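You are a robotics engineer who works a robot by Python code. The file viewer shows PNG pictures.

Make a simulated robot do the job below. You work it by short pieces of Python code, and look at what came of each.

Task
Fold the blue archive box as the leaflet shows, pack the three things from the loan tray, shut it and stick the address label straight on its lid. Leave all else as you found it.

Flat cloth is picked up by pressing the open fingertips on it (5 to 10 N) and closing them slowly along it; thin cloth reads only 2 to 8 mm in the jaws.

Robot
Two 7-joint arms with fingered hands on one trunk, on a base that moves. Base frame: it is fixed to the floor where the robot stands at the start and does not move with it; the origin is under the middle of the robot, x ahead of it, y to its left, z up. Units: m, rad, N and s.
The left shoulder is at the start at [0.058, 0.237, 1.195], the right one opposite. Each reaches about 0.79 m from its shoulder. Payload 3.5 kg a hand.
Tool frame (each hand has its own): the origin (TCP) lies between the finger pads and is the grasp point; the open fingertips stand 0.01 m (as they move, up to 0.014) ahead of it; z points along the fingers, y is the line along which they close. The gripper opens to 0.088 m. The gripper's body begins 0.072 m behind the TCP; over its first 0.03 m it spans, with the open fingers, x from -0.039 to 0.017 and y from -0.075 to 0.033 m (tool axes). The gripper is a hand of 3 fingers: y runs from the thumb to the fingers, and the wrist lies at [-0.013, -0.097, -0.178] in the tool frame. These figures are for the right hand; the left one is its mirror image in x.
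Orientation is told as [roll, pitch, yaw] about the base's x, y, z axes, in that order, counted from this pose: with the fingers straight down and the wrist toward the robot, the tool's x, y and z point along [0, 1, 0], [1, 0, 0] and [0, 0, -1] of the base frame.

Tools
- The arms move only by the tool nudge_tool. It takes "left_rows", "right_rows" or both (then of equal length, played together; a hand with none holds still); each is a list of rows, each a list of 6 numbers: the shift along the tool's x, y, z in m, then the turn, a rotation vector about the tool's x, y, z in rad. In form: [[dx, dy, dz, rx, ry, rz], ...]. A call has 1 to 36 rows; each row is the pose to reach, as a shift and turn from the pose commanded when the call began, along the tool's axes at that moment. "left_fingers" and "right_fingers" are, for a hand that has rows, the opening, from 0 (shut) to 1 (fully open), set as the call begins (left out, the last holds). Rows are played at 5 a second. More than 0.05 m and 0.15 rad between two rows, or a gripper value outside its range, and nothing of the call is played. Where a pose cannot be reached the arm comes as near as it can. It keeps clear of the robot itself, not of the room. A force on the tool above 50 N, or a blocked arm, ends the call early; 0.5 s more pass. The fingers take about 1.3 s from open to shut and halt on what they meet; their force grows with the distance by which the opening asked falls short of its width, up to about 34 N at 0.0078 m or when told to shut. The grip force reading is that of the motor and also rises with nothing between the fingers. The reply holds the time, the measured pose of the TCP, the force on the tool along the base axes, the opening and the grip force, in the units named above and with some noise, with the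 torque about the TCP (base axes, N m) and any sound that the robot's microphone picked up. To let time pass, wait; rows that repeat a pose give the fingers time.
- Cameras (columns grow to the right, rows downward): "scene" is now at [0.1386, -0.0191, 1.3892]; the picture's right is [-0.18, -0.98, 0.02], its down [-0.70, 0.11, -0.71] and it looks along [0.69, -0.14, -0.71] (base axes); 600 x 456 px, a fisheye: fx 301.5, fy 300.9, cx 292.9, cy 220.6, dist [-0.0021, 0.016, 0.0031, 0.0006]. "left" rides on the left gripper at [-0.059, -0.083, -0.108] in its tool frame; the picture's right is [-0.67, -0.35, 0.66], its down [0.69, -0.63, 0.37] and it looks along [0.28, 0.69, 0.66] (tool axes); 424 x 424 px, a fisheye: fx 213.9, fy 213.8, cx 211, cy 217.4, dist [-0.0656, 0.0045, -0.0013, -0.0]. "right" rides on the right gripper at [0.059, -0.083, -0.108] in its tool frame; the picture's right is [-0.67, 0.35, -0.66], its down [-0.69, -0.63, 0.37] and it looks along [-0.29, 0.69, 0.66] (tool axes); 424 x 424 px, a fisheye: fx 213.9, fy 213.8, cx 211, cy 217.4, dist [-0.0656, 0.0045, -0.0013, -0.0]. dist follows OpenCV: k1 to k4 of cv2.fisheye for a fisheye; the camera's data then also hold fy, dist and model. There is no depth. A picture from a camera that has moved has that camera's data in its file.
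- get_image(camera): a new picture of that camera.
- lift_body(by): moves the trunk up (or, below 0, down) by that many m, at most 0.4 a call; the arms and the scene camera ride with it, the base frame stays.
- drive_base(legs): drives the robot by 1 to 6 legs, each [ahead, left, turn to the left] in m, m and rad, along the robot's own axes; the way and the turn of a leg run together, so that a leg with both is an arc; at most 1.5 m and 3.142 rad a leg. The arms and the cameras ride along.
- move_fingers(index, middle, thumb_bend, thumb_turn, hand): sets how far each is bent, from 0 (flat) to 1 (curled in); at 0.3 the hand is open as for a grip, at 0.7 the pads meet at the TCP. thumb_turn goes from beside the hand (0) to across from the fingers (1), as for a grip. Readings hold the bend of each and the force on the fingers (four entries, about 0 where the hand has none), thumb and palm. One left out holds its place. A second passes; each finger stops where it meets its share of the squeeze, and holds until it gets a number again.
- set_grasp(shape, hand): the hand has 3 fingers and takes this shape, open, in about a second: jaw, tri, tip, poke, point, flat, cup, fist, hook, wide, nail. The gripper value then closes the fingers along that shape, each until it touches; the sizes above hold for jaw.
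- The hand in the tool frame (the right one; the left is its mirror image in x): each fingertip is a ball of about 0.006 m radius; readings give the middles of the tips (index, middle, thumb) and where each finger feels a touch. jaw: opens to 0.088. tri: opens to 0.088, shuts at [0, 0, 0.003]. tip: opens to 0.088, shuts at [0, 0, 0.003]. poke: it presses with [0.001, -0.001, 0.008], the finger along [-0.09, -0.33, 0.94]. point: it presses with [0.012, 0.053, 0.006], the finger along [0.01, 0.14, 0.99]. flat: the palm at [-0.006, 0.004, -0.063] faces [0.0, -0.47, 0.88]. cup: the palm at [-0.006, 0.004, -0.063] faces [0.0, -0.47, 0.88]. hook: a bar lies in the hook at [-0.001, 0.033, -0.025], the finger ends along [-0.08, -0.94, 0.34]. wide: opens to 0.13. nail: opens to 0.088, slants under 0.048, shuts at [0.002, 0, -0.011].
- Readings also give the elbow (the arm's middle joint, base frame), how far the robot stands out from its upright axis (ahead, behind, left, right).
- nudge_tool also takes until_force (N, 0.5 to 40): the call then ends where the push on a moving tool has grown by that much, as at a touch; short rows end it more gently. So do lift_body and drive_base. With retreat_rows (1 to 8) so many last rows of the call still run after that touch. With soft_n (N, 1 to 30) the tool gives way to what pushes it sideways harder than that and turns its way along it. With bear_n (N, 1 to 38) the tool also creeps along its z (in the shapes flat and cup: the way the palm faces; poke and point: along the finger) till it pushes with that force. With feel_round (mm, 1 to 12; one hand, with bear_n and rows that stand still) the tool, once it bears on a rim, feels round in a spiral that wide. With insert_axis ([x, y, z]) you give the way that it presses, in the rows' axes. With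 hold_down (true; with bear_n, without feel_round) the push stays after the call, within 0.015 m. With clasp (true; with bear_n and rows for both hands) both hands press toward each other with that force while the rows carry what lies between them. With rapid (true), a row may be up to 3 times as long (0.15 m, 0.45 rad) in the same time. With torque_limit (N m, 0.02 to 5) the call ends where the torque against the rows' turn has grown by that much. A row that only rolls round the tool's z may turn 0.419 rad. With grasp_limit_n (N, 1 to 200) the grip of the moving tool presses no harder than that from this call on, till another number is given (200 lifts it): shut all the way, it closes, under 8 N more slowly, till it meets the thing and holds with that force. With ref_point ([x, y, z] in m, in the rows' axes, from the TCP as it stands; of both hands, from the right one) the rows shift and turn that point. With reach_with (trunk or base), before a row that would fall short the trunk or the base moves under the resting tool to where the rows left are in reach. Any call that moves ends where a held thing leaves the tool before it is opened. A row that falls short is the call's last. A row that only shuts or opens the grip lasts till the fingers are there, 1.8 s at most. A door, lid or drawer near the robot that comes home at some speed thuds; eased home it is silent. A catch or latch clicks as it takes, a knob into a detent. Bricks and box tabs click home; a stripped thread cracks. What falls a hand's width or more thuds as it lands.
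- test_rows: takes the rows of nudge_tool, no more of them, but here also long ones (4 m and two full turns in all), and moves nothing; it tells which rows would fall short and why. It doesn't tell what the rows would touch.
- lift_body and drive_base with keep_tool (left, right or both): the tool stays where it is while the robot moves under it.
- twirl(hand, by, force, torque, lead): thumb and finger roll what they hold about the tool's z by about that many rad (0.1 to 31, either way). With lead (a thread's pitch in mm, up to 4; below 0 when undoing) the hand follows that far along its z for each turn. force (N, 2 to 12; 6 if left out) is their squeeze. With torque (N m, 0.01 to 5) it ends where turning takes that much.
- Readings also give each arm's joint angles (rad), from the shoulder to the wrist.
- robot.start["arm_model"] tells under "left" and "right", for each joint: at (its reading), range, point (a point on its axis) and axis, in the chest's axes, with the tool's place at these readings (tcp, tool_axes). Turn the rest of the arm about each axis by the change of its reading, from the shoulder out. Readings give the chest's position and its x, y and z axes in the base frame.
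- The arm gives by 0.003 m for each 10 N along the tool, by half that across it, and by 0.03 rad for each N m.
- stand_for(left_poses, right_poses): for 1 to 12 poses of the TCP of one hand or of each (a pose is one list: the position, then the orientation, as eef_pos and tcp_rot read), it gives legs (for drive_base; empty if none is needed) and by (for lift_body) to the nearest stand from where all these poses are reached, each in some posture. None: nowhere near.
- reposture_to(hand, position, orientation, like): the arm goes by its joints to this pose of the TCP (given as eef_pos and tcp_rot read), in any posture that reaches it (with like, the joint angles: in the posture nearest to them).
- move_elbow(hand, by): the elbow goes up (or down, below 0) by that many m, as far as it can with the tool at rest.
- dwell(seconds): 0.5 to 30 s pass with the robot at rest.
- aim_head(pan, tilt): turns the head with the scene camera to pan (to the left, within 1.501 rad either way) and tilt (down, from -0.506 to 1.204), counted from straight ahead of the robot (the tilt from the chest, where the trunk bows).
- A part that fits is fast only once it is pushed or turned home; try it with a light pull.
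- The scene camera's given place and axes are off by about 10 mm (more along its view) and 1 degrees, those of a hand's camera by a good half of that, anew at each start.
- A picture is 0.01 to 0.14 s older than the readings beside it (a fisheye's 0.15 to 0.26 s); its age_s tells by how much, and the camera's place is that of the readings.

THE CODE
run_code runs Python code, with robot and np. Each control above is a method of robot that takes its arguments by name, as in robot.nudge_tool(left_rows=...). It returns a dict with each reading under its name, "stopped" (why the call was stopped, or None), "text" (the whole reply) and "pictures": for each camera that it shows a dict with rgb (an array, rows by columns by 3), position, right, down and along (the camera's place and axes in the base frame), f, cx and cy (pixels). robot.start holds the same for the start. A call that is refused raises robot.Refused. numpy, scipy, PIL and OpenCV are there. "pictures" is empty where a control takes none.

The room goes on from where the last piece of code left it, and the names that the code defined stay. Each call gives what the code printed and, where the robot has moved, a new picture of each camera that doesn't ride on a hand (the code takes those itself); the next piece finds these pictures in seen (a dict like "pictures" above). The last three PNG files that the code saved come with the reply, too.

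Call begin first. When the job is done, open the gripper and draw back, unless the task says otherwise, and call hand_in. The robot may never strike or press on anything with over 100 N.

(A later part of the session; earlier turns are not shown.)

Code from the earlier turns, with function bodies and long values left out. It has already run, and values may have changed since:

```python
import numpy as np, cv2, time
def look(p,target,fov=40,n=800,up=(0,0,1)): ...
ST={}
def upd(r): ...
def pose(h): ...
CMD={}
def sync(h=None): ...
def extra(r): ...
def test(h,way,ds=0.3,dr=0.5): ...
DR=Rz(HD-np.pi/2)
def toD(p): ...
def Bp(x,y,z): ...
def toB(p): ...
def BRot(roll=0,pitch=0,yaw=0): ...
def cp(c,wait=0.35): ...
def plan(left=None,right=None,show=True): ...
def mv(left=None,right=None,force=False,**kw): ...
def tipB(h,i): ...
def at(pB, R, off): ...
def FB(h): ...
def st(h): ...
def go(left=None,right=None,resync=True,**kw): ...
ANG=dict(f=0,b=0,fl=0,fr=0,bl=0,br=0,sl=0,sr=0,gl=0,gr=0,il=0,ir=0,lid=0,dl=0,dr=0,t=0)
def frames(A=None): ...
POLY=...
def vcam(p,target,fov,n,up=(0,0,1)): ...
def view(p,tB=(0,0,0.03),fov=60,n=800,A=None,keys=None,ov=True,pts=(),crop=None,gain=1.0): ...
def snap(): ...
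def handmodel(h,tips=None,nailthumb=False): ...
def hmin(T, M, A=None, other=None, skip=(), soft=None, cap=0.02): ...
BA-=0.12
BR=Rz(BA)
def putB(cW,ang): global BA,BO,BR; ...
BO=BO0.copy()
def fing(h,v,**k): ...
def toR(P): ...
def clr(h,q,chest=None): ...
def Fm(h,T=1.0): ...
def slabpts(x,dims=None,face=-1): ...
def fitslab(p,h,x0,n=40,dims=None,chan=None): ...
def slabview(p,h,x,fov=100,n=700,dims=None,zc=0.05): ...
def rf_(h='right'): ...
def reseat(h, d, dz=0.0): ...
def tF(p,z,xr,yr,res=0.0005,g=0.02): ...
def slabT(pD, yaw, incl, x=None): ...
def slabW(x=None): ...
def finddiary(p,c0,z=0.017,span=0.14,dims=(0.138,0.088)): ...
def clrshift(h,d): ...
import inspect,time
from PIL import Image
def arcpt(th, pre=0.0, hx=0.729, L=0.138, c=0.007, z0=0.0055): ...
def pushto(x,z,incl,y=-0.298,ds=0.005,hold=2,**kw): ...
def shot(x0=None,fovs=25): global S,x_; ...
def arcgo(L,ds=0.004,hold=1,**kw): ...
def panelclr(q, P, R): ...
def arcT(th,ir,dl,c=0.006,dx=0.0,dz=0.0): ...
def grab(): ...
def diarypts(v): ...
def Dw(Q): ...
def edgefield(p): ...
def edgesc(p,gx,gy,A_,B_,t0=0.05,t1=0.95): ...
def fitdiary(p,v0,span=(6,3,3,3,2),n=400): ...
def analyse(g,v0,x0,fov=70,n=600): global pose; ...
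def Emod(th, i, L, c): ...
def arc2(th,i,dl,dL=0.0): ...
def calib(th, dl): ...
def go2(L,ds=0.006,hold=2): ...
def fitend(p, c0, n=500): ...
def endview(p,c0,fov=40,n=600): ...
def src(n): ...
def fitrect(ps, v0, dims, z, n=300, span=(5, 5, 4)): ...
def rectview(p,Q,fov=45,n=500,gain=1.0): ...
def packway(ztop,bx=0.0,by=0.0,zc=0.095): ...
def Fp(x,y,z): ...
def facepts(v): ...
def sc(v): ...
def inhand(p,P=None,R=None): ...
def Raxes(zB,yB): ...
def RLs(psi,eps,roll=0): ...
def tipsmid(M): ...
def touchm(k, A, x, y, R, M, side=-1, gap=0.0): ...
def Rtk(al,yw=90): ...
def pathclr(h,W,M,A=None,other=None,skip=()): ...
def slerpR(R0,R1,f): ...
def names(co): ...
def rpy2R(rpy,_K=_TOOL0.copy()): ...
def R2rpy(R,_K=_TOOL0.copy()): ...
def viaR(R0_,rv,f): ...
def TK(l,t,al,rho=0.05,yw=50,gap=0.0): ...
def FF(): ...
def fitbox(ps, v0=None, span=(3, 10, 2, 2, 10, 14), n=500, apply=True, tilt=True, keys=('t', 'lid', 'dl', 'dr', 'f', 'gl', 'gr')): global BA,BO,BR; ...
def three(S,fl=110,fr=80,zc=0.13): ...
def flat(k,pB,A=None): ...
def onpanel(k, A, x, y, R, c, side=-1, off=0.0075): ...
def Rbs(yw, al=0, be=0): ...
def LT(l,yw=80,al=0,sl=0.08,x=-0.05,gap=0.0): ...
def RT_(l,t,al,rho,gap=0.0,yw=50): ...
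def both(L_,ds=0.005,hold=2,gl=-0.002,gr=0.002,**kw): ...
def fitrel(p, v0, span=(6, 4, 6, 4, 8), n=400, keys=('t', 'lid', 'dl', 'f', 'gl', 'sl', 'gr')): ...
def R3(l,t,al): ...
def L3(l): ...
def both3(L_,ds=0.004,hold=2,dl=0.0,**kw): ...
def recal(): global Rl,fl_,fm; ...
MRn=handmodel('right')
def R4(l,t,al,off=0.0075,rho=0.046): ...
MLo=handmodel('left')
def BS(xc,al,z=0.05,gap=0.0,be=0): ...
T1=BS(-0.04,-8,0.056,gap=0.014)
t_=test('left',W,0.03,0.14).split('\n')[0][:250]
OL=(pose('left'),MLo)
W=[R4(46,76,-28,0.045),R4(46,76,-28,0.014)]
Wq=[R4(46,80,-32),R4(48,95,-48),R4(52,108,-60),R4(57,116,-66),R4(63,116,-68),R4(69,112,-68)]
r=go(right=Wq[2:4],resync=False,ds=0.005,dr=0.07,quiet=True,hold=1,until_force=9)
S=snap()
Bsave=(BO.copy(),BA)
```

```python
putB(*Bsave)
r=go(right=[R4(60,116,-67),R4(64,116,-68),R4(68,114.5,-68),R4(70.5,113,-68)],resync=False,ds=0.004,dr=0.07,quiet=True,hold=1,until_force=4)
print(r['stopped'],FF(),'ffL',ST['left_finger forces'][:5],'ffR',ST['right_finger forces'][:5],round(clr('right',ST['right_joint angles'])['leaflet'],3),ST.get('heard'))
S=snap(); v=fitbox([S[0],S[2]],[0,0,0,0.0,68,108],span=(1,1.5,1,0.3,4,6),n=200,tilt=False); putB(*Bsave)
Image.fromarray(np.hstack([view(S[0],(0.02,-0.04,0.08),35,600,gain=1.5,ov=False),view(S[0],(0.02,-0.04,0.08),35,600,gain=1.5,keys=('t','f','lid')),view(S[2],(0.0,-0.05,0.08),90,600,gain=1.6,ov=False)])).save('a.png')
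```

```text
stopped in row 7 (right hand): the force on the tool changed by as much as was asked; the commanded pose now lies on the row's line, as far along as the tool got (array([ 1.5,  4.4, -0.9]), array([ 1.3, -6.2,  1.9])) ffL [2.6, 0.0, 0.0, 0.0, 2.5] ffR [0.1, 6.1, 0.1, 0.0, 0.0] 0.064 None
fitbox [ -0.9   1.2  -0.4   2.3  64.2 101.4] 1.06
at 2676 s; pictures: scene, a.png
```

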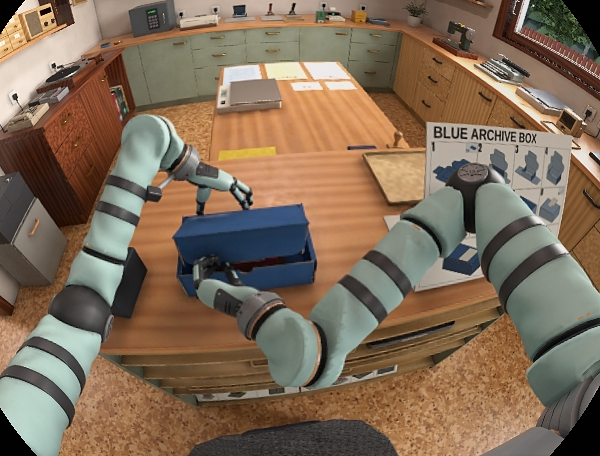

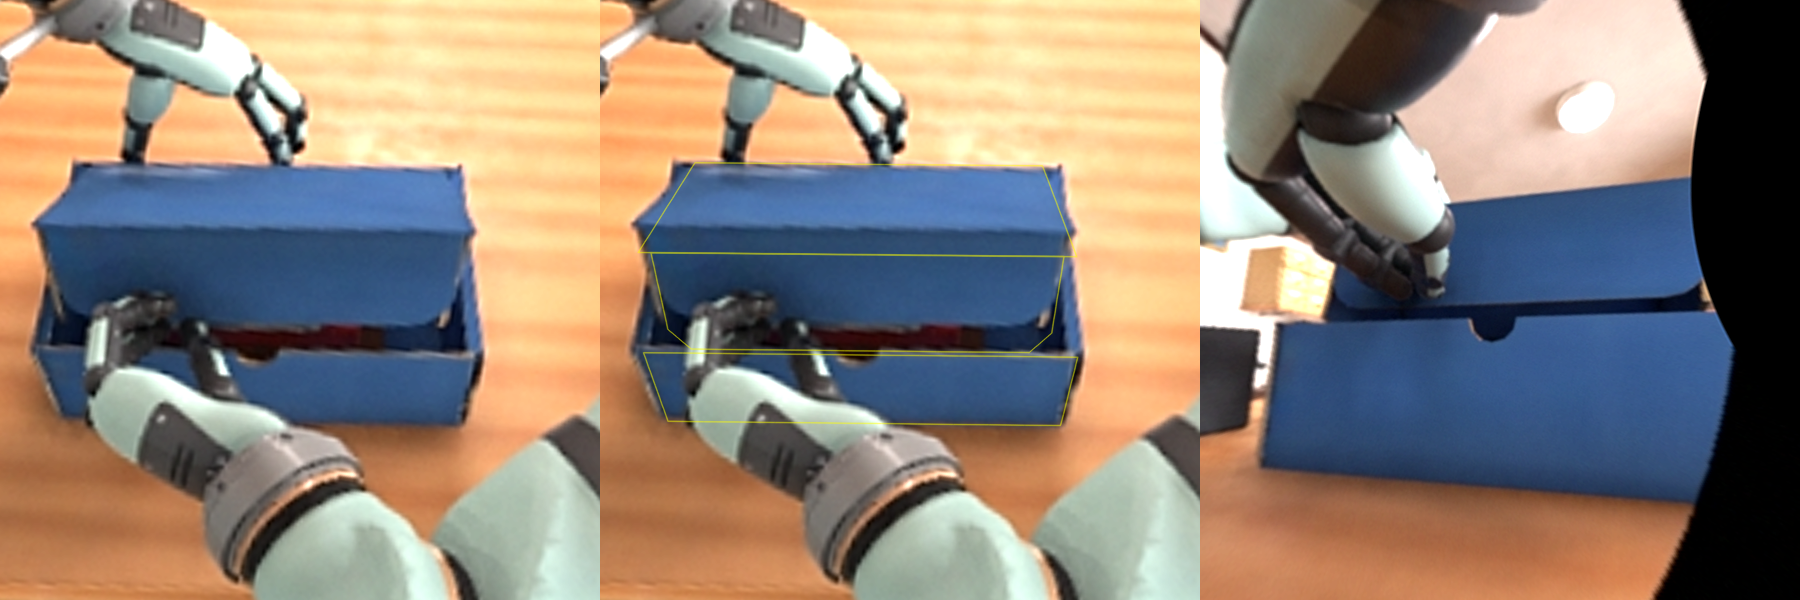

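```python
P,R=CMD['right']
r=go(right=[(P+BR@np.array([0,-0.008,0.006]),R),(P+BR@np.array([0,-0.02,0.022]),R),(P+BR@np.array([0,-0.04,0.045]),Rtk(-55,45)),(Bp(-0.02,-0.125,0.165),Rtk(-42,15))],resync=False,ds=0.006,dr=0.08,quiet=True,hold=2,rf=0.03); print(r['stopped'],ST['right_finger forces'],ST['left_finger forces'])
fing('right',0.5,hold=4,quiet=True)
S=snap(); v=fitbox([S[0],S[2]],[0,1,0,0.0,48,86],span=(1.5,2,1,0.3,5,8),n=350,tilt=False)
Image.fromarray(np.hstack([view(S[0],(0.02,-0.04,0.08),35,600,gain=1.5,ov=False),view(S[0],(0.02,-0.04,0.08),35,600,gain=1.5,keys=('t','f','lid')),view(S[2],(0.0,-0.05,0.08),90,600,gain=1.6,keys=('t','f','lid'))])).save('a.png'); rf_()
```

```text
None [0.0, 0.0, 0.0, 0.0, 0.0, 0.0] [0.2, 0.0, 0.0, 0.0, 0.0, 0.1]
fitbox [-1.1 -2.6 -0.3  0.9 45.8 91.9] 1.12
[[0.0051, 0.0282, 0.0025], [-0.0088, 0.0279, 0.0026], [0.0005, -0.0289, 0.0032]] [0.5, 0.5, 0.5, 1.0] [0.  0.  0.1] 0.0428 0.0
at 2683 s; pictures: scene, a.png
```

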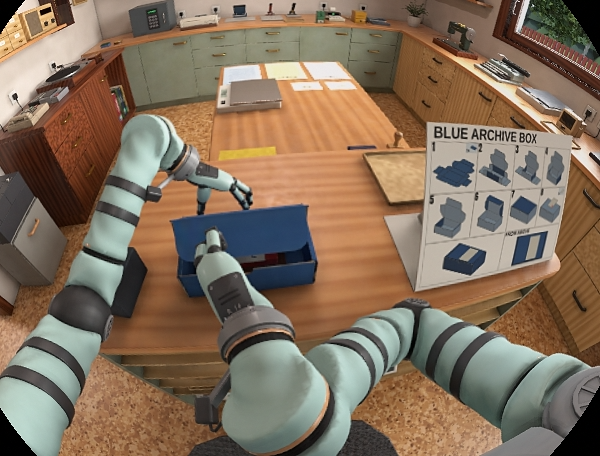

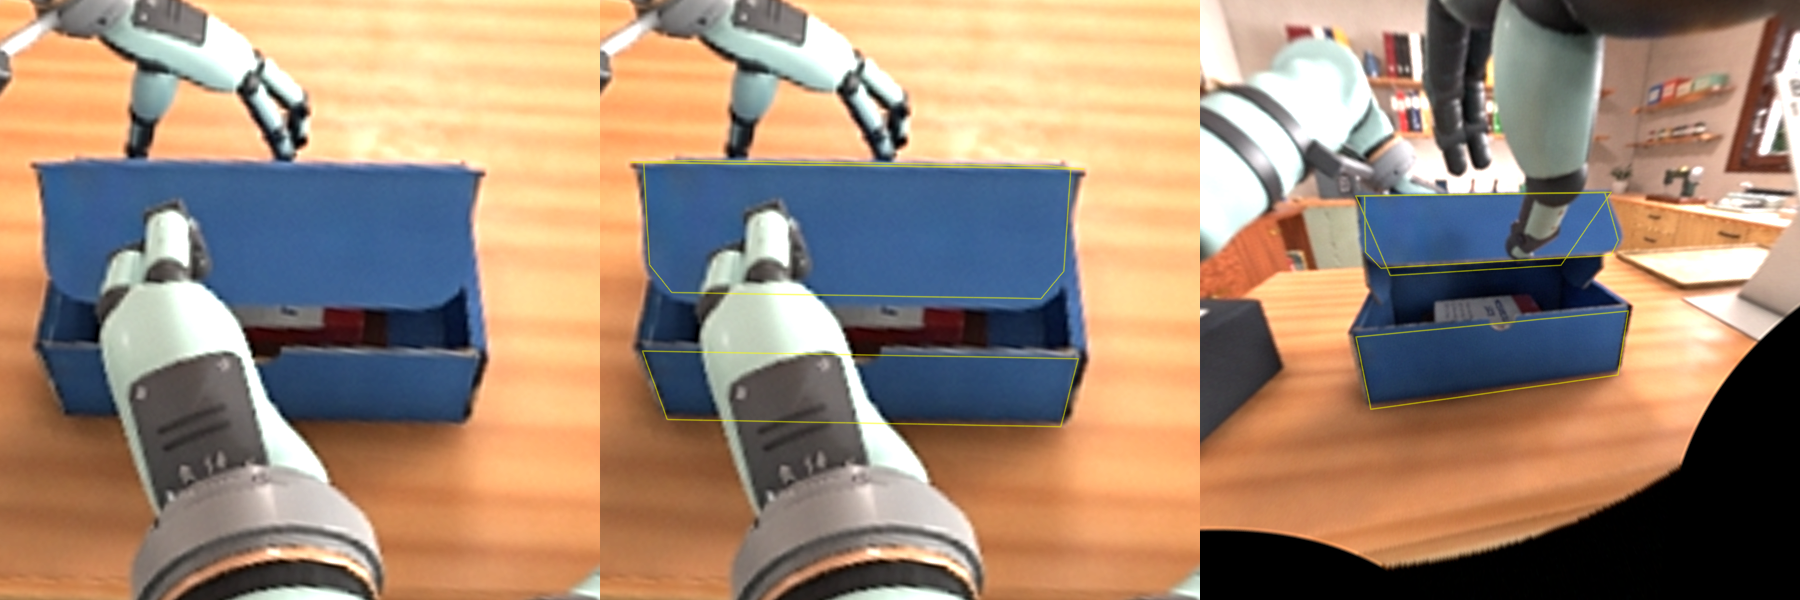

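```python
putB(*Bsave); ANG['lid']=47.0; ANG['t']=89.0
fing('right',0.39,hold=3,quiet=True); tC=np.array(ST['right_fingertips']); MC=handmodel('right'); rf_()
open('h37.py','a').write('''
def corner(l,t,rho=0.031,up=0.0,x=-0.025,off=0.0075):
    # thumb on the tuck at rho, the two fingers 'up' over the lid's top
    A={'lid':l,'t':t}; F=frames(A); th=(F['t']@np.array([x,0.268+rho,-off,1]))[:3]; fc=(tC[0]+tC[1])/2; best=None
    for p in np.arange(-1.2,0.4,0.004):
        R=BRot(0,p,0); T=at(th,R,tC[2]); f=flat('lid',toB(T[0]+R@fc),A)
        if f[1]<0.266 and (best is None or abs(-f[2]-0.0075-up)<best[0]): best=(abs(-f[2]-0.0075-up),T,p,f[1])
    corner.info=(round(best[2],2),round(best[3],3)); return best[1]
''')
exec(open('h37.py').read())
SKC=(('thtip','t'),('ixtip','lid'),('mdtip','lid'))
CS=[(47,80,0.027,0.008),(47,89,0.029,0.005),(48,100,0.031,0.004),(50,108,0.031,0.001),(56,108,0.031,0),(64,108,0.031,0),(70,106,0.031,0),(74,104,0.031,0)]
for a in CS:
    T_=corner(*a); c=hmin(T_,MC,{'lid':a[0],'t':max(a[1],89)},other=OL,skip=SKC); print(a,corner.info,toB(T_[0]).round(3),round(float(c[0]),4),c[1])
Wc=[corner(*a) for a in CS]; W0=(Wc[0][0]+BR@np.array([0,-0.02,0.025]),Wc[0][1]); print(pathclr('right',[W0,Wc[0]],MC,other=OL)); plan(right=[W0]+Wc); print(test('right',[W0]+Wc,0.03,0.14).split('\n')[0][:300])
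```

```text
[[0.0054, 0.023, 0.0043], [-0.0089, 0.0231, 0.0035], [-0.0003, -0.0231, 0.0032]] [0.54, 0.54, 0.56, 1.0] [0.  0.1 0. ] 0.0315 0.1
(47, 80, 0.027, 0.008) (np.float64(-0.34), np.float64(0.258)) [-0.025 -0.032  0.16 ] 0.0112 ixtip-t
(47, 89, 0.029, 0.005) (np.float64(-0.37), np.float64(0.256)) [-0.025 -0.032  0.156] 0.0071 th-t
(48, 100, 0.031, 0.004) (np.float64(-0.49), np.float64(0.254)) [-0.025 -0.033  0.15 ] 0.0072 th-t
(50, 108, 0.031, 0.001) (np.float64(-0.37), np.float64(0.243)) [-0.025 -0.03   0.14 ] 0.0068 th-t
(56, 108, 0.031, 0) (np.float64(-0.43), np.float64(0.241)) [-0.025 -0.036  0.129] 0.0066 ix-lid
(64, 108, 0.031, 0) (np.float64(-0.57), np.float64(0.241)) [-0.025 -0.043  0.114] 0.0067 ix-lid
(70, 106, 0.031, 0) (np.float64(-0.68), np.float64(0.243)) [-0.025 -0.049  0.102] 0.0067 ix-lid
(74, 104, 0.031, 0) (np.float64(-0.75), np.float64(0.244)) [-0.025 -0.052  0.094] 0.0027 thtip-f
(0.0046, 'thtip-t', 14, 15)
right {'ik': 0.0, 'leaflet': 0.066, 'holder': 0.144, 'table': 0.035} q [ 0.88  0.24 -1.16  2.12  0.21 -2.29  2.02] elbow [ 0.26 -0.21  0.06]
arm-arm 0.075
every row is in reach
at 2684 s; pictures: scene
```

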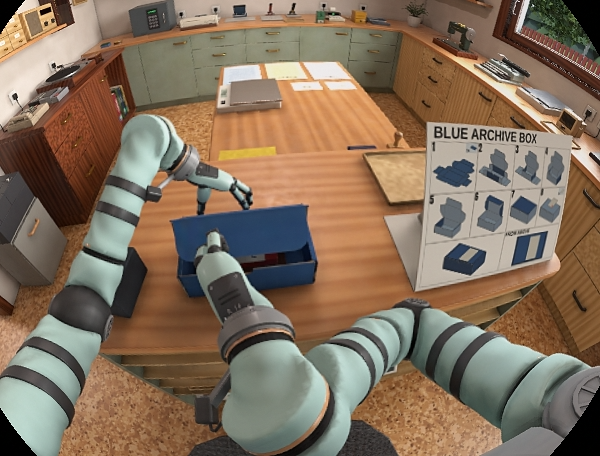

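```python
r=upd(robot.lift_body(by=0.05,keep_tool='both')); sync(); print(r['stopped'],extra(r)[:150],[tipB('left',i).round(4).tolist() for i in (0,2)],ST['left_finger forces'])
fing('right',0.45,hold=3,quiet=True); tC=np.array(ST['right_fingertips']); MC=handmodel('right'); OL=(pose('left'),MLo)
CS=[(47,80,0.029,0.008),(47,89,0.031,0.005),(48,100,0.032,0.003),(50,107,0.032,0.001),(56,108,0.032,0)]
Wc=[]
for a in CS: Wc.append(corner(*a)); print(corner.info,end=' ')
W0=(Wc[0][0]+BR@np.array([0,-0.02,0.025]),Wc[0][1]); print(pathclr('right',[W0,Wc[0]],MC,other=OL)); plan(right=[W0]+Wc+[corner(74,104,0.032)])
mv(right=W0,ds=0.02,quiet=True); r=go(right=Wc[0],resync=False,ds=0.005,quiet=True,until_force=3); print(r['stopped'])
FL0=np.array(ST['left_ft_force']); FR0=np.array(ST['right_ft_force'])
if not r['stopped']:
    r=go(right=Wc[1:],resync=False,ds=0.005,dr=0.07,quiet=True,hold=1,until_force=9)
    print(r['stopped'],FF(),'ffL',ST['left_finger forces'][:5],'ffR',ST['right_finger forces'][:5],clr('right',ST['right_joint angles']))
S=snap(); v=fitbox([S[0],S[2]],[0,0,0,0.0,56,106],span=(1,2,1,0.3,4,8),n=200,tilt=False); 
Image.fromarray(np.hstack([view(S[0],(0.02,-0.04,0.08),35,600,gain=1.5,ov=False),view(S[0],(0.02,-0.04,0.08),35,600,gain=1.5,keys=('t','f','lid')),view(S[2],(0.0,-0.05,0.08),100,600,gain=1.6,keys=('t','f','lid'))])).save('a.png'); putB(*Bsave)
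```

```text
None  [[0.008, 0.0763, 0.0538], [-0.0833, 0.0774, 0.0554]] [0.1, 0.0, 0.0, 0.1, 0.0, 0.0]
(np.float64(-0.2), np.float64(0.249)) (np.float64(-0.22), np.float64(0.246)) (np.float64(-0.24), np.float64(0.24)) (np.float64(-0.21), np.float64(0.233)) (np.float64(-0.28), np.float64(0.231)) (0.0049, 'thtip-t', 15, 16)
right {'ik': 0.0, 'leaflet': 0.097, 'holder': 0.144, 'table': 0.087} q [ 0.82  0.25 -1.15  2.    0.29 -2.15  2.03] elbow [ 0.27 -0.23  0.11]
arm-arm 0.067
None
None (array([-0.2,  1.3,  0.7]), array([ 0.1, -3. ,  1.9])) ffL [0.6, 0.1, 0.0, 0.0, 0.1] ffR [0.0, 0.0, 0.0, 0.0, 2.8] {'leaflet': np.float64(0.10586058666691707), 'holder': np.float64(0.17344920483702508), 'table': np.float64(0.09782824458921223)}
fitbox [-1.2  0.1 -0.6 10.5 56.8 90.6] 1.18
at 2694 s; pictures: scene, a.png
```

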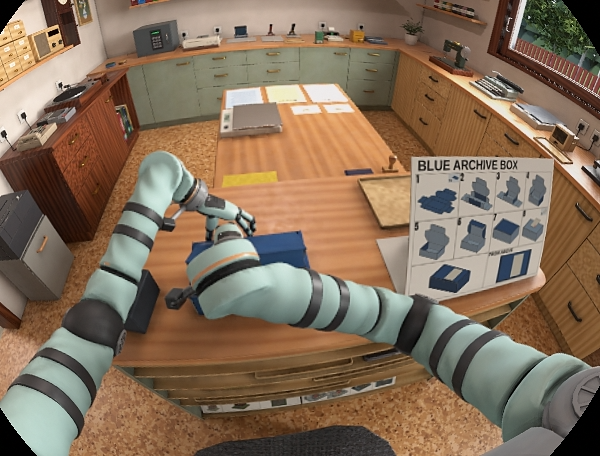

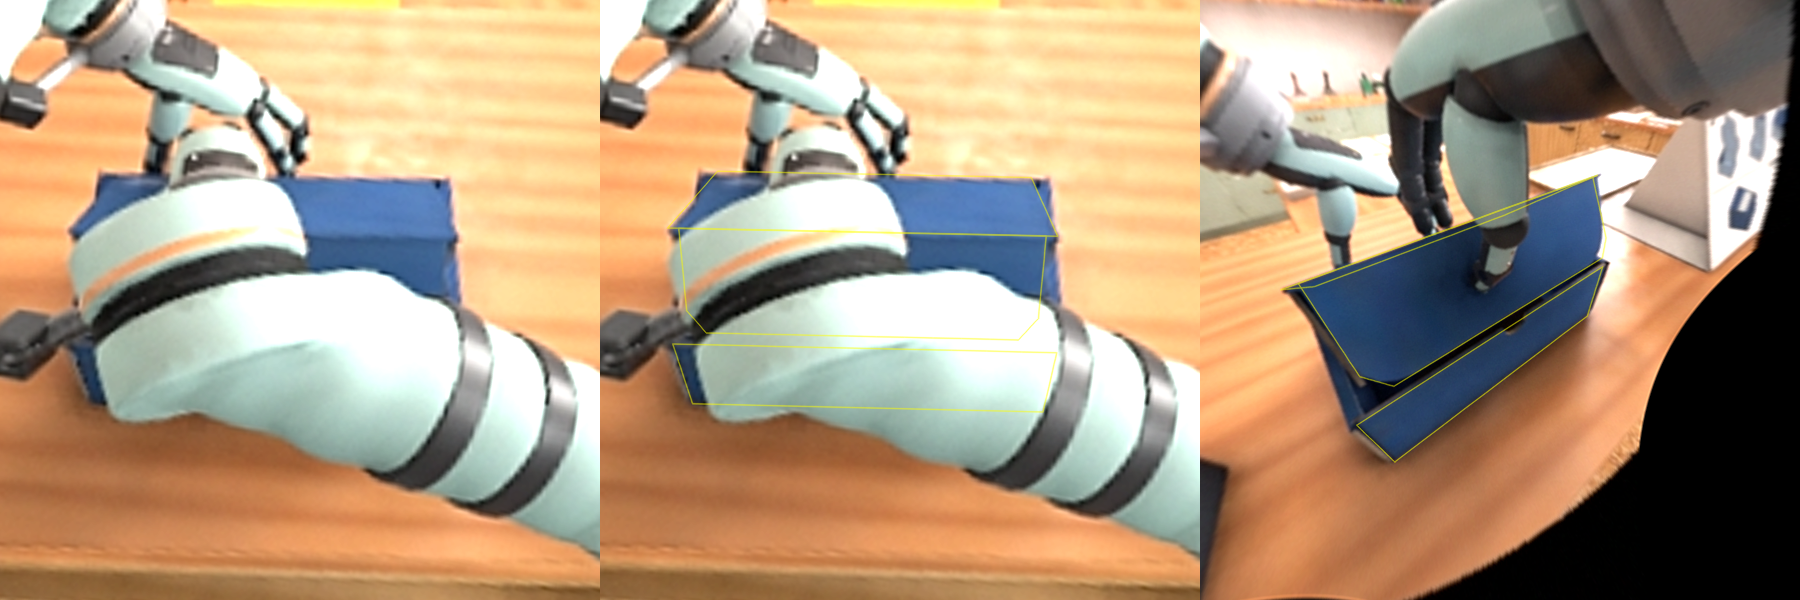

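```python
ims=[]
for tgB,fov in (((0.09,-0.05,0.1),28),((-0.09,-0.05,0.1),40)):
    tg=Bp(*tgB); im=np.clip(look(S[2],tg,fov,700)*2.0,0,255).astype(np.uint8).copy(); pr=vcam(S[2],tg,fov,700,(0,0,1))
    for t,col in ((90,(255,0,0)),(98,(255,255,0)),(106,(0,255,0))):
        F=frames({'lid':56.5,'t':t}); Pl=np.array(POLY['t'],float)*0.001; Q=(np.c_[Pl,np.full(len(Pl),-0.0015),np.ones(len(Pl))]@F['t'].T)[:,:3]@BR.T+BO
        cv2.polylines(im,[np.round(pr(Q)).astype(np.int32)],True,col,1)
    Pl=np.array(POLY['f'],float)*0.001; Q=(np.c_[Pl,np.full(len(Pl),-0.0015),np.ones(len(Pl))]@F['f'].T)[:,:3]@BR.T+BO; cv2.polylines(im,[np.round(pr(Q)).astype(np.int32)],True,(255,255,255),1)
    ims.append(im)
Image.fromarray(np.hstack(ims)).save('a.png'); print(toB(np.array(S[2]['position'])).round(3),[flat('t',tipB('right',2),{'lid':56.5,'t':t}).round(4).tolist() for t in (90,98,106)],flat('lid',tipB('right',0),{'lid':56.5}).round(4))
```

```text
[-0.085 -0.151  0.208] [[-0.0249, 0.3002, 0.0002], [-0.0249, 0.2999, -0.0043], [-0.0249, 0.299, -0.0087]] [-0.031   0.2317 -0.0078]
at 2694 s; pictures: a.png
```

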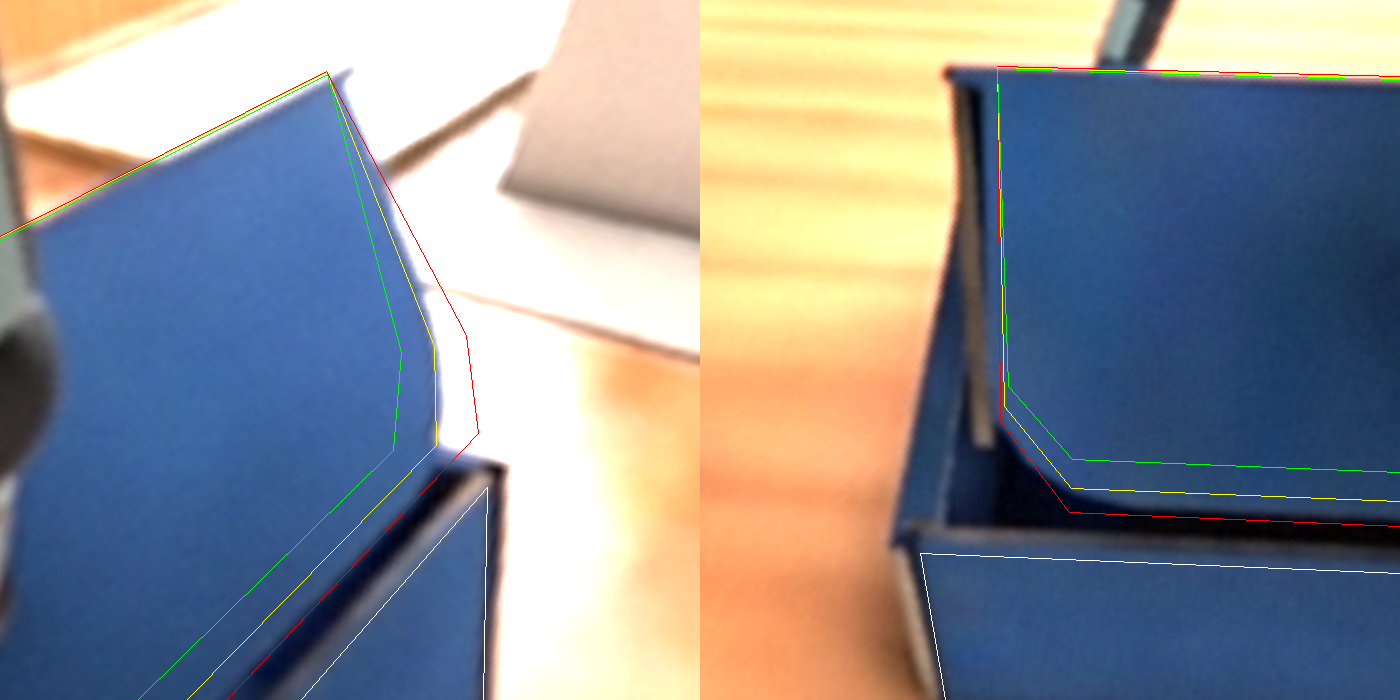

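```python
open('h37.py','a').write('''
def tuckzoom(p,lid,ts=(98,106,112)):
    ims=[]
    for tgB,fov in (((0.09,-0.05,0.09),28),((-0.09,-0.05,0.09),42)):
        tg=Bp(*tgB); im=np.clip(look(p,tg,fov,650)*2.0,0,255).astype(np.uint8).copy(); pr=vcam(p,tg,fov,650,(0,0,1))
        for t,col in zip(ts,((255,0,0),(255,255,0),(0,255,0))):
            F=frames({'lid':lid,'t':t}); Pl=np.array(POLY['t'],float)*0.001; Q=(np.c_[Pl,np.full(len(Pl),-0.0015),np.ones(len(Pl))]@F['t'].T)[:,:3]@BR.T+BO
            cv2.polylines(im,[np.round(pr(Q)).astype(np.int32)],True,col,1)
        Pl=np.array(POLY['f'],float)*0.001; Q=(np.c_[Pl,np.full(len(Pl),-0.0015),np.ones(len(Pl))]@F['f'].T)[:,:3]@BR.T+BO; cv2.polylines(im,[np.round(pr(Q)).astype(np.int32)],True,(255,255,255),1)
        ims.append(im)
    Image.fromarray(np.hstack(ims)).save('a.png')
''')
exec(open('h37.py').read())
W=[corner(57,114,0.033),corner(58,121,0.033)]; print(corner.info)
r=go(right=W,resync=False,ds=0.004,dr=0.07,quiet=True,hold=1,until_force=8)
print(r['stopped'],FF(),'ffL',ST['left_finger forces'][:5],'ffR',ST['right_finger forces'][:5])
time.sleep(0.25); p=cp('right',0); tuckzoom(p,58.5)
```

```text
(np.float64(-0.3), np.float64(0.223))
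None (array([ 0.3,  1.9, -0.4]), array([-0.2, -4.4,  3.2])) ffL [0.9, 0.1, 0.1, 0.0, 1.0] ffR [0.1, 0.0, 0.0, 0.1, 4.2]
at 2695 s; pictures: scene, a.png
```

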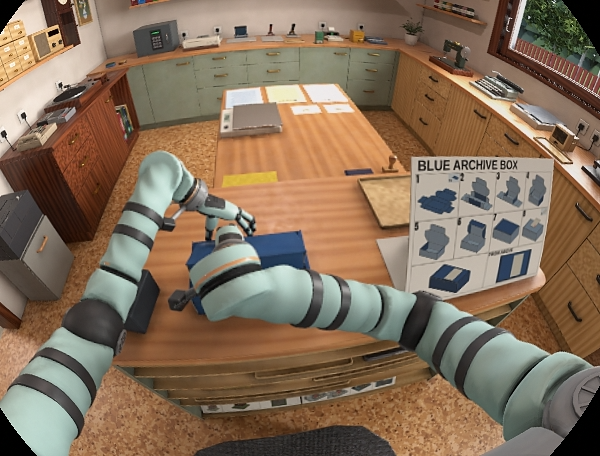

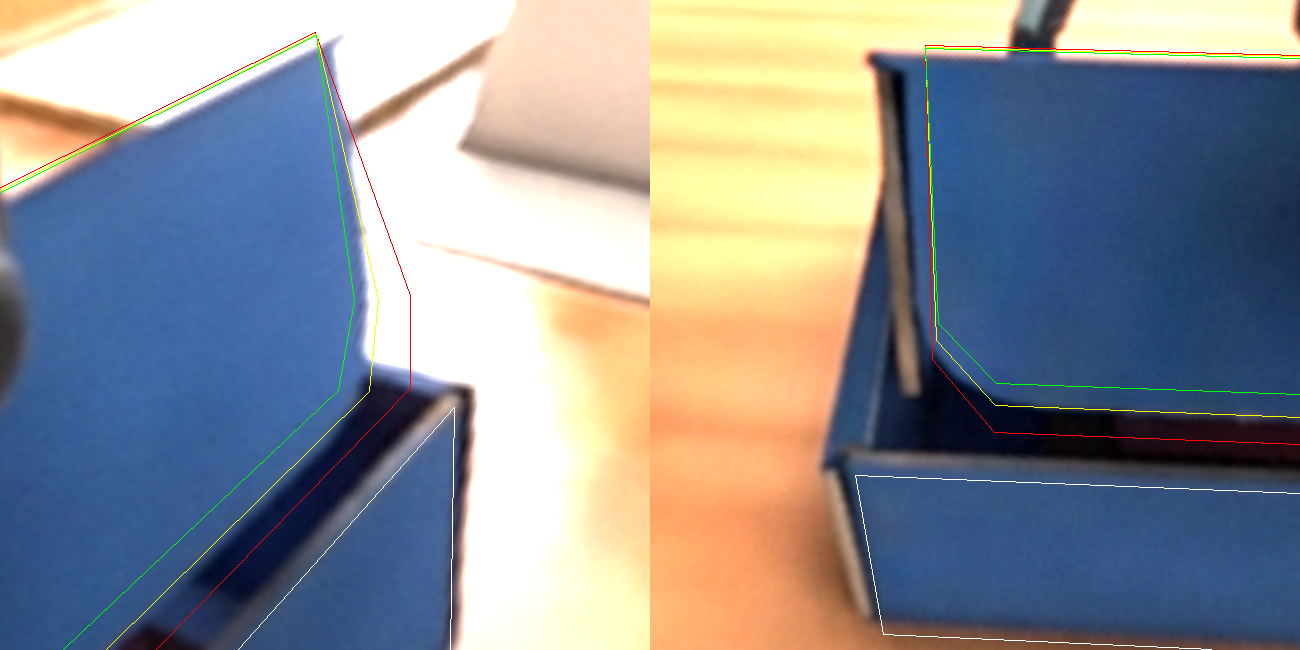

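```python
W=[corner(59,124.5,0.033),corner(63,124.5,0.033),corner(67,124.5,0.033),corner(70,123,0.033)]
r=go(right=W,resync=False,ds=0.004,dr=0.07,quiet=True,hold=1,until_force=6)
print(r['stopped'],FF(),'ffL',ST['left_finger forces'][:5],'ffR',ST['right_finger forces'][:5],ST.get('heard'))
time.sleep(0.25); p=cp('right',0); tuckzoom(p,70)
```

```text
None (array([-1.1,  3.6, -0.6]), array([-0.5, -7.3,  1.9])) ffL [1.9, 0.0, 0.0, 0.0, 2.3] ffR [0.0, 0.0, 0.1, 0.0, 5.9] None
at 2697 s; pictures: scene, a.png
```

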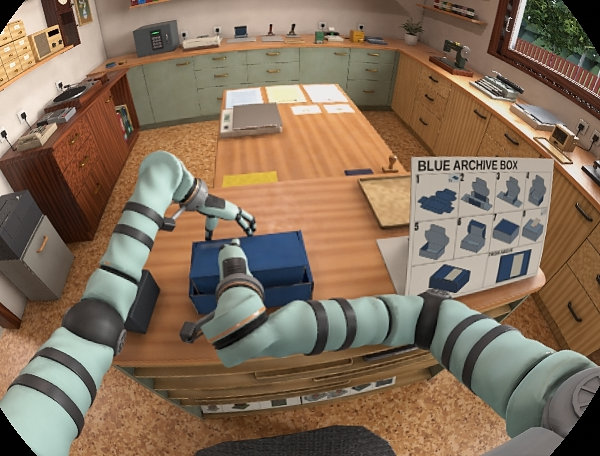

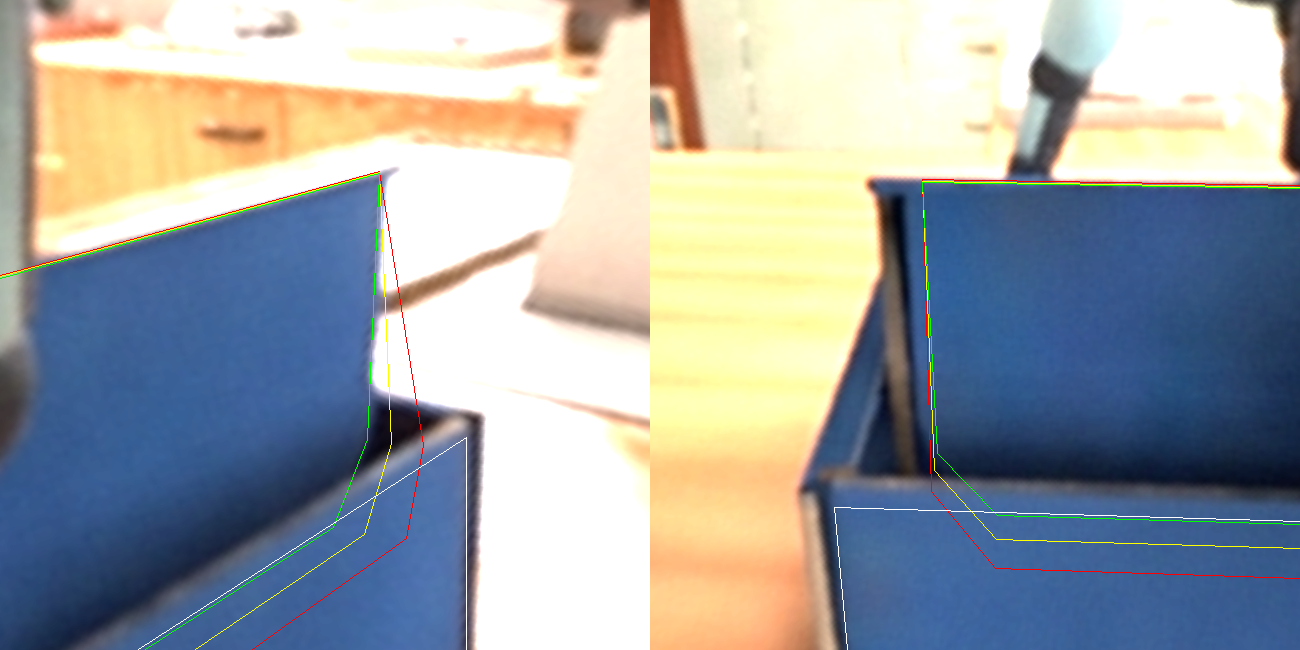

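```python
fc=(tC[0]+tC[1])/2; P,R=CMD['right']; ff_=flat('lid',toB(P+R@fc),{'lid':70}); pitch0=corner.info[0]; print(ff_.round(4),pitch0)
def LP(l,y=0.235,p=-0.15,up=0.0,x=-0.025): return onpanel('lid',{'lid':l},x,y,BRot(0,p,0),fc,off=0.0075+up)
W=[LP(71,ff_[1]+0.004,pitch0+0.1),LP(72.5,0.23,-0.3),LP(75,0.234,-0.18),LP(79,0.236,-0.15)]
print([ (round(float(c[0]),4),c[1]) for c in [hmin(T_,MC,{'lid':l,'t':t},other=OL,skip=SKC) for T_,l,t in zip(W+[LP(90,0.236)],(71,72.5,75,79,90),(104,103,102,100,91))]])
r=go(right=W,resync=False,ds=0.004,dr=0.06,quiet=True,hold=1,until_force=9)
print(r['stopped'],FF(),'ffL',ST['left_finger forces'][:5],'ffR',ST['right_finger forces'][:5],ST.get('heard'))
for l in (83,86,89):
    r=go(right=LP(l,0.236),resync=False,ds=0.002,quiet=True,hold=1,until_force=6); print(l,r['stopped'],FF(),'ffR',ST['right_finger forces'][:5],ST.get('heard'))
    if r['stopped']: break
time.sleep(0.25); p=cp('right',0); tuckzoom(p,l,(91,92,93))
```

```text
[-0.0237  0.2211 -0.0076] -0.5
[(0.0018, 'th-t'), (0.0077, 'md-lid'), (0.0074, 'md-lid'), (0.0071, 'md-lid'), (0.0064, 'md-lid')]
None (array([-0.1, -0.6, -0.7]), array([-1.7,  0.6,  2.3])) ffL [0.1, 0.1, 0.0, 0.1, 0.1] ffR [0.1, 2.0, 0.1, 0.1, 0.0] None
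83 None (array([ 0.5, -0.4, -0.7]), array([-0.2, -0.5,  4.4])) ffR [0.0, 3.6, 0.0, 0.0, 0.1] None
86 None (array([-0.7, -0.9, -0.5]), array([-0.4, -0.2,  3.9])) ffR [0.0, 3.1, 0.1, 0.0, 0.1] None
89 None (array([-0.7, -0.9, -0.9]), array([-1. , -0.1,  3.5])) ffR [0.0, 2.9, 0.0, 0.0, 0.0] None
at 2703 s; pictures: scene, a.png
```

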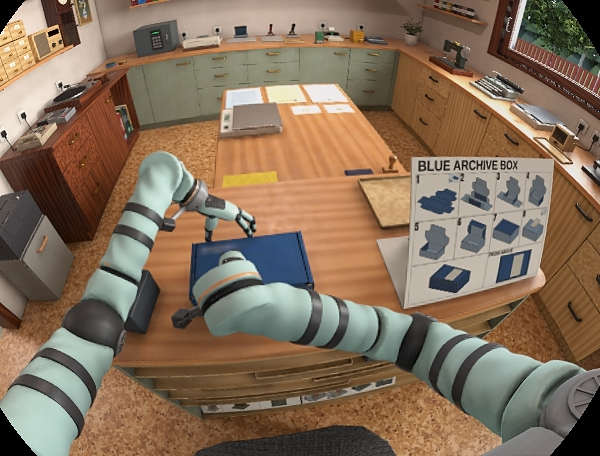

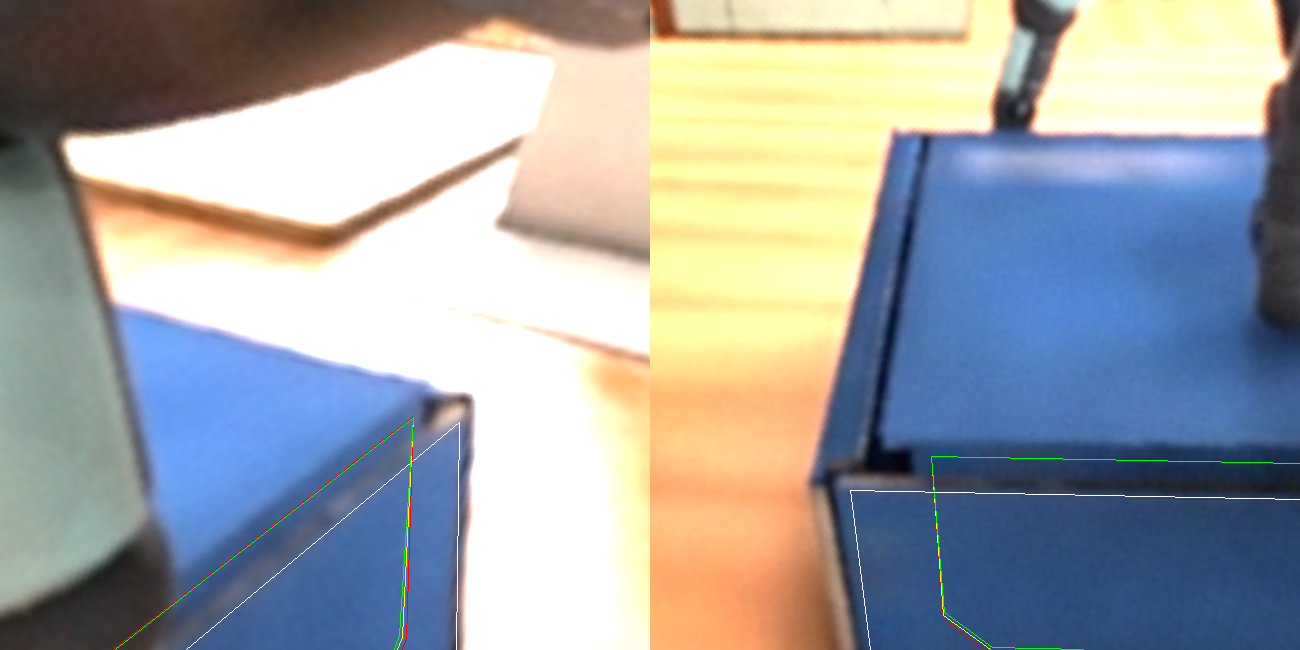

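```python
import inspect
ANG['lid']=88.5; ANG['t']=91
ps=snap()
from PIL import Image
a=view(ps[0],(0,0.0,0.05),40,900,ov=False)
Image.fromarray(a).save('a.png')
Image.fromarray(np.hstack([cv2.resize(ps[1]['rgb'],(800,800)),cv2.resize(ps[2]['rgb'],(800,800))])).save('b.png')
st('left');st('right'); print(BO,BA, BR)
```

```text
left tcp [-0.0366  0.0786  0.058 ] tips [[0.0098, 0.0749, 0.0553], [0.0084, 0.0906, 0.0543], [-0.0827, 0.0765, 0.0552]] F [-0.5 -0.1 -0.4] ff [0.0, 0.0, 0.0, 0.0] bend [0.34, 0.34, 0.35, 0.98]
right tcp [-0.0271 -0.0558  0.0795] tips [[-0.031, -0.0299, 0.0791], [-0.0177, -0.0299, 0.0807], [-0.0288, -0.0817, 0.0723]] F [-0.5  0.3  2.9] ff [0.0, 2.9, 0.0, 0.0] bend [0.52, 0.52, 0.52, 1.0]
[ 0.8015 -0.0851  0.882 ] 0.2332467225577531 [[ 0.9729 -0.2311  0.    ]
 [ 0.2311  0.9729  0.    ]
 [ 0.      0.      1.    ]]
at 2703 s; pictures: a.png, b.png
```

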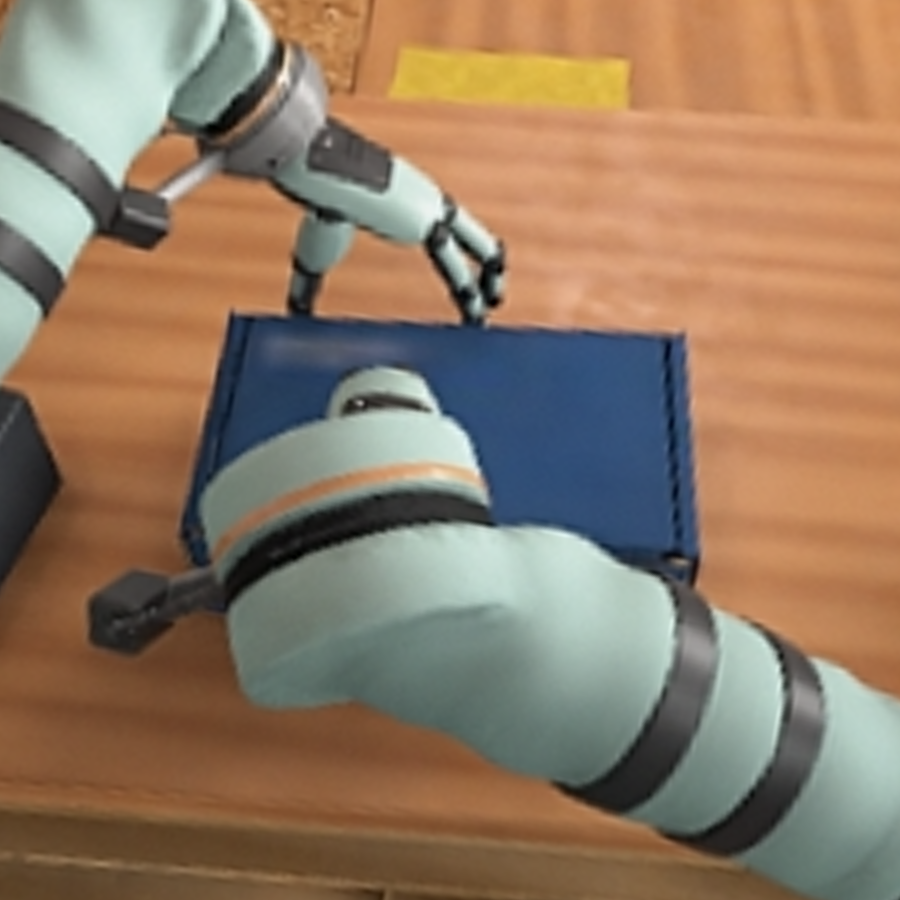

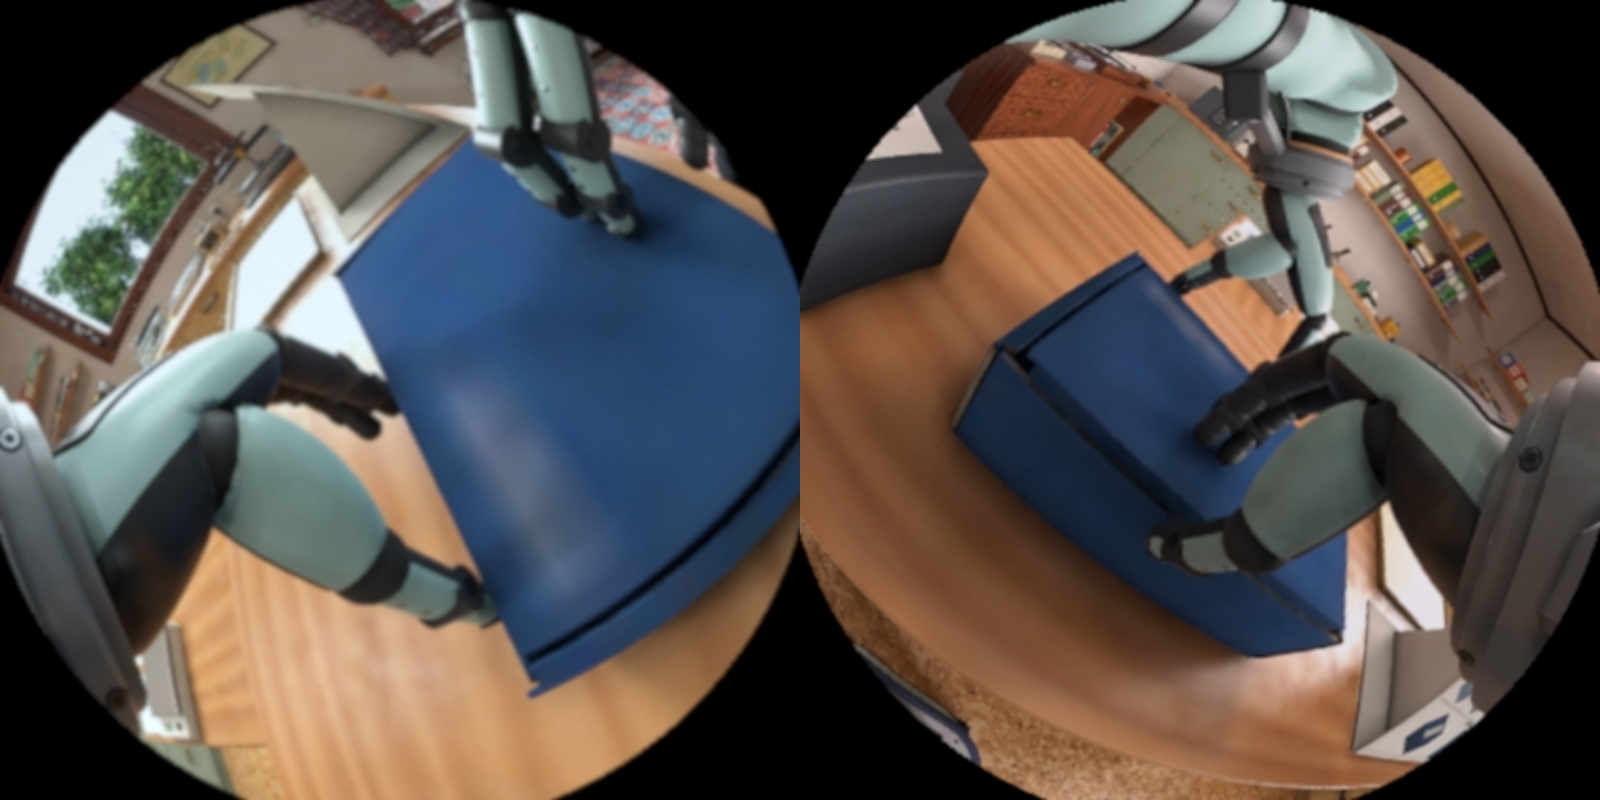

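```python
for l in (90,91,92):
    r=go(right=LP(l,0.236),resync=False,hold=2,until_force=8,quiet=True)
    print(l, r.get('stopped') if isinstance(r,dict) else r); st('right')
    print(ST['text'][-300:] if 'sound' in ST.get('text','') else '')
    if FB('right')[2]>9: break
ps=snap()
Image.fromarray(np.hstack([view(ps[1],(0,0,0.06),80,800,ov=False,gain=1.4),view(ps[2],(0,-0.03,0.06),80,800,ov=False,gain=1.4)])).save('b.png')
```

```text
90 None
right tcp [-0.0265 -0.056   0.0786] tips [[-0.0311, -0.0294, 0.0796], [-0.0172, -0.03, 0.0798], [-0.0282, -0.0819, 0.0714]] F [-0.   2.   2.6] ff [0.1, 3.0, 0.0, 0.1] bend [0.53, 0.52, 0.52, 1.0]

91 None
right tcp [-0.0261 -0.058   0.0758] tips [[-0.0306, -0.0314, 0.0768], [-0.0173, -0.0328, 0.0762], [-0.0277, -0.0839, 0.0686]] F [-0.4  1.   3.4] ff [0.1, 3.1, 0.0, 0.0] bend [0.53, 0.52, 0.52, 1.0]

92 None
right tcp [-0.0277 -0.0564  0.0754] tips [[-0.0322, -0.0298, 0.0764], [-0.0189, -0.0312, 0.0758], [-0.0294, -0.0823, 0.0682]] F [0.4 0.  3.1] ff [0.1, 3.4, 0.0, 0.0] bend [0.53, 0.53, 0.52, 1.0]
at 2705 s; pictures: scene, b.png
```

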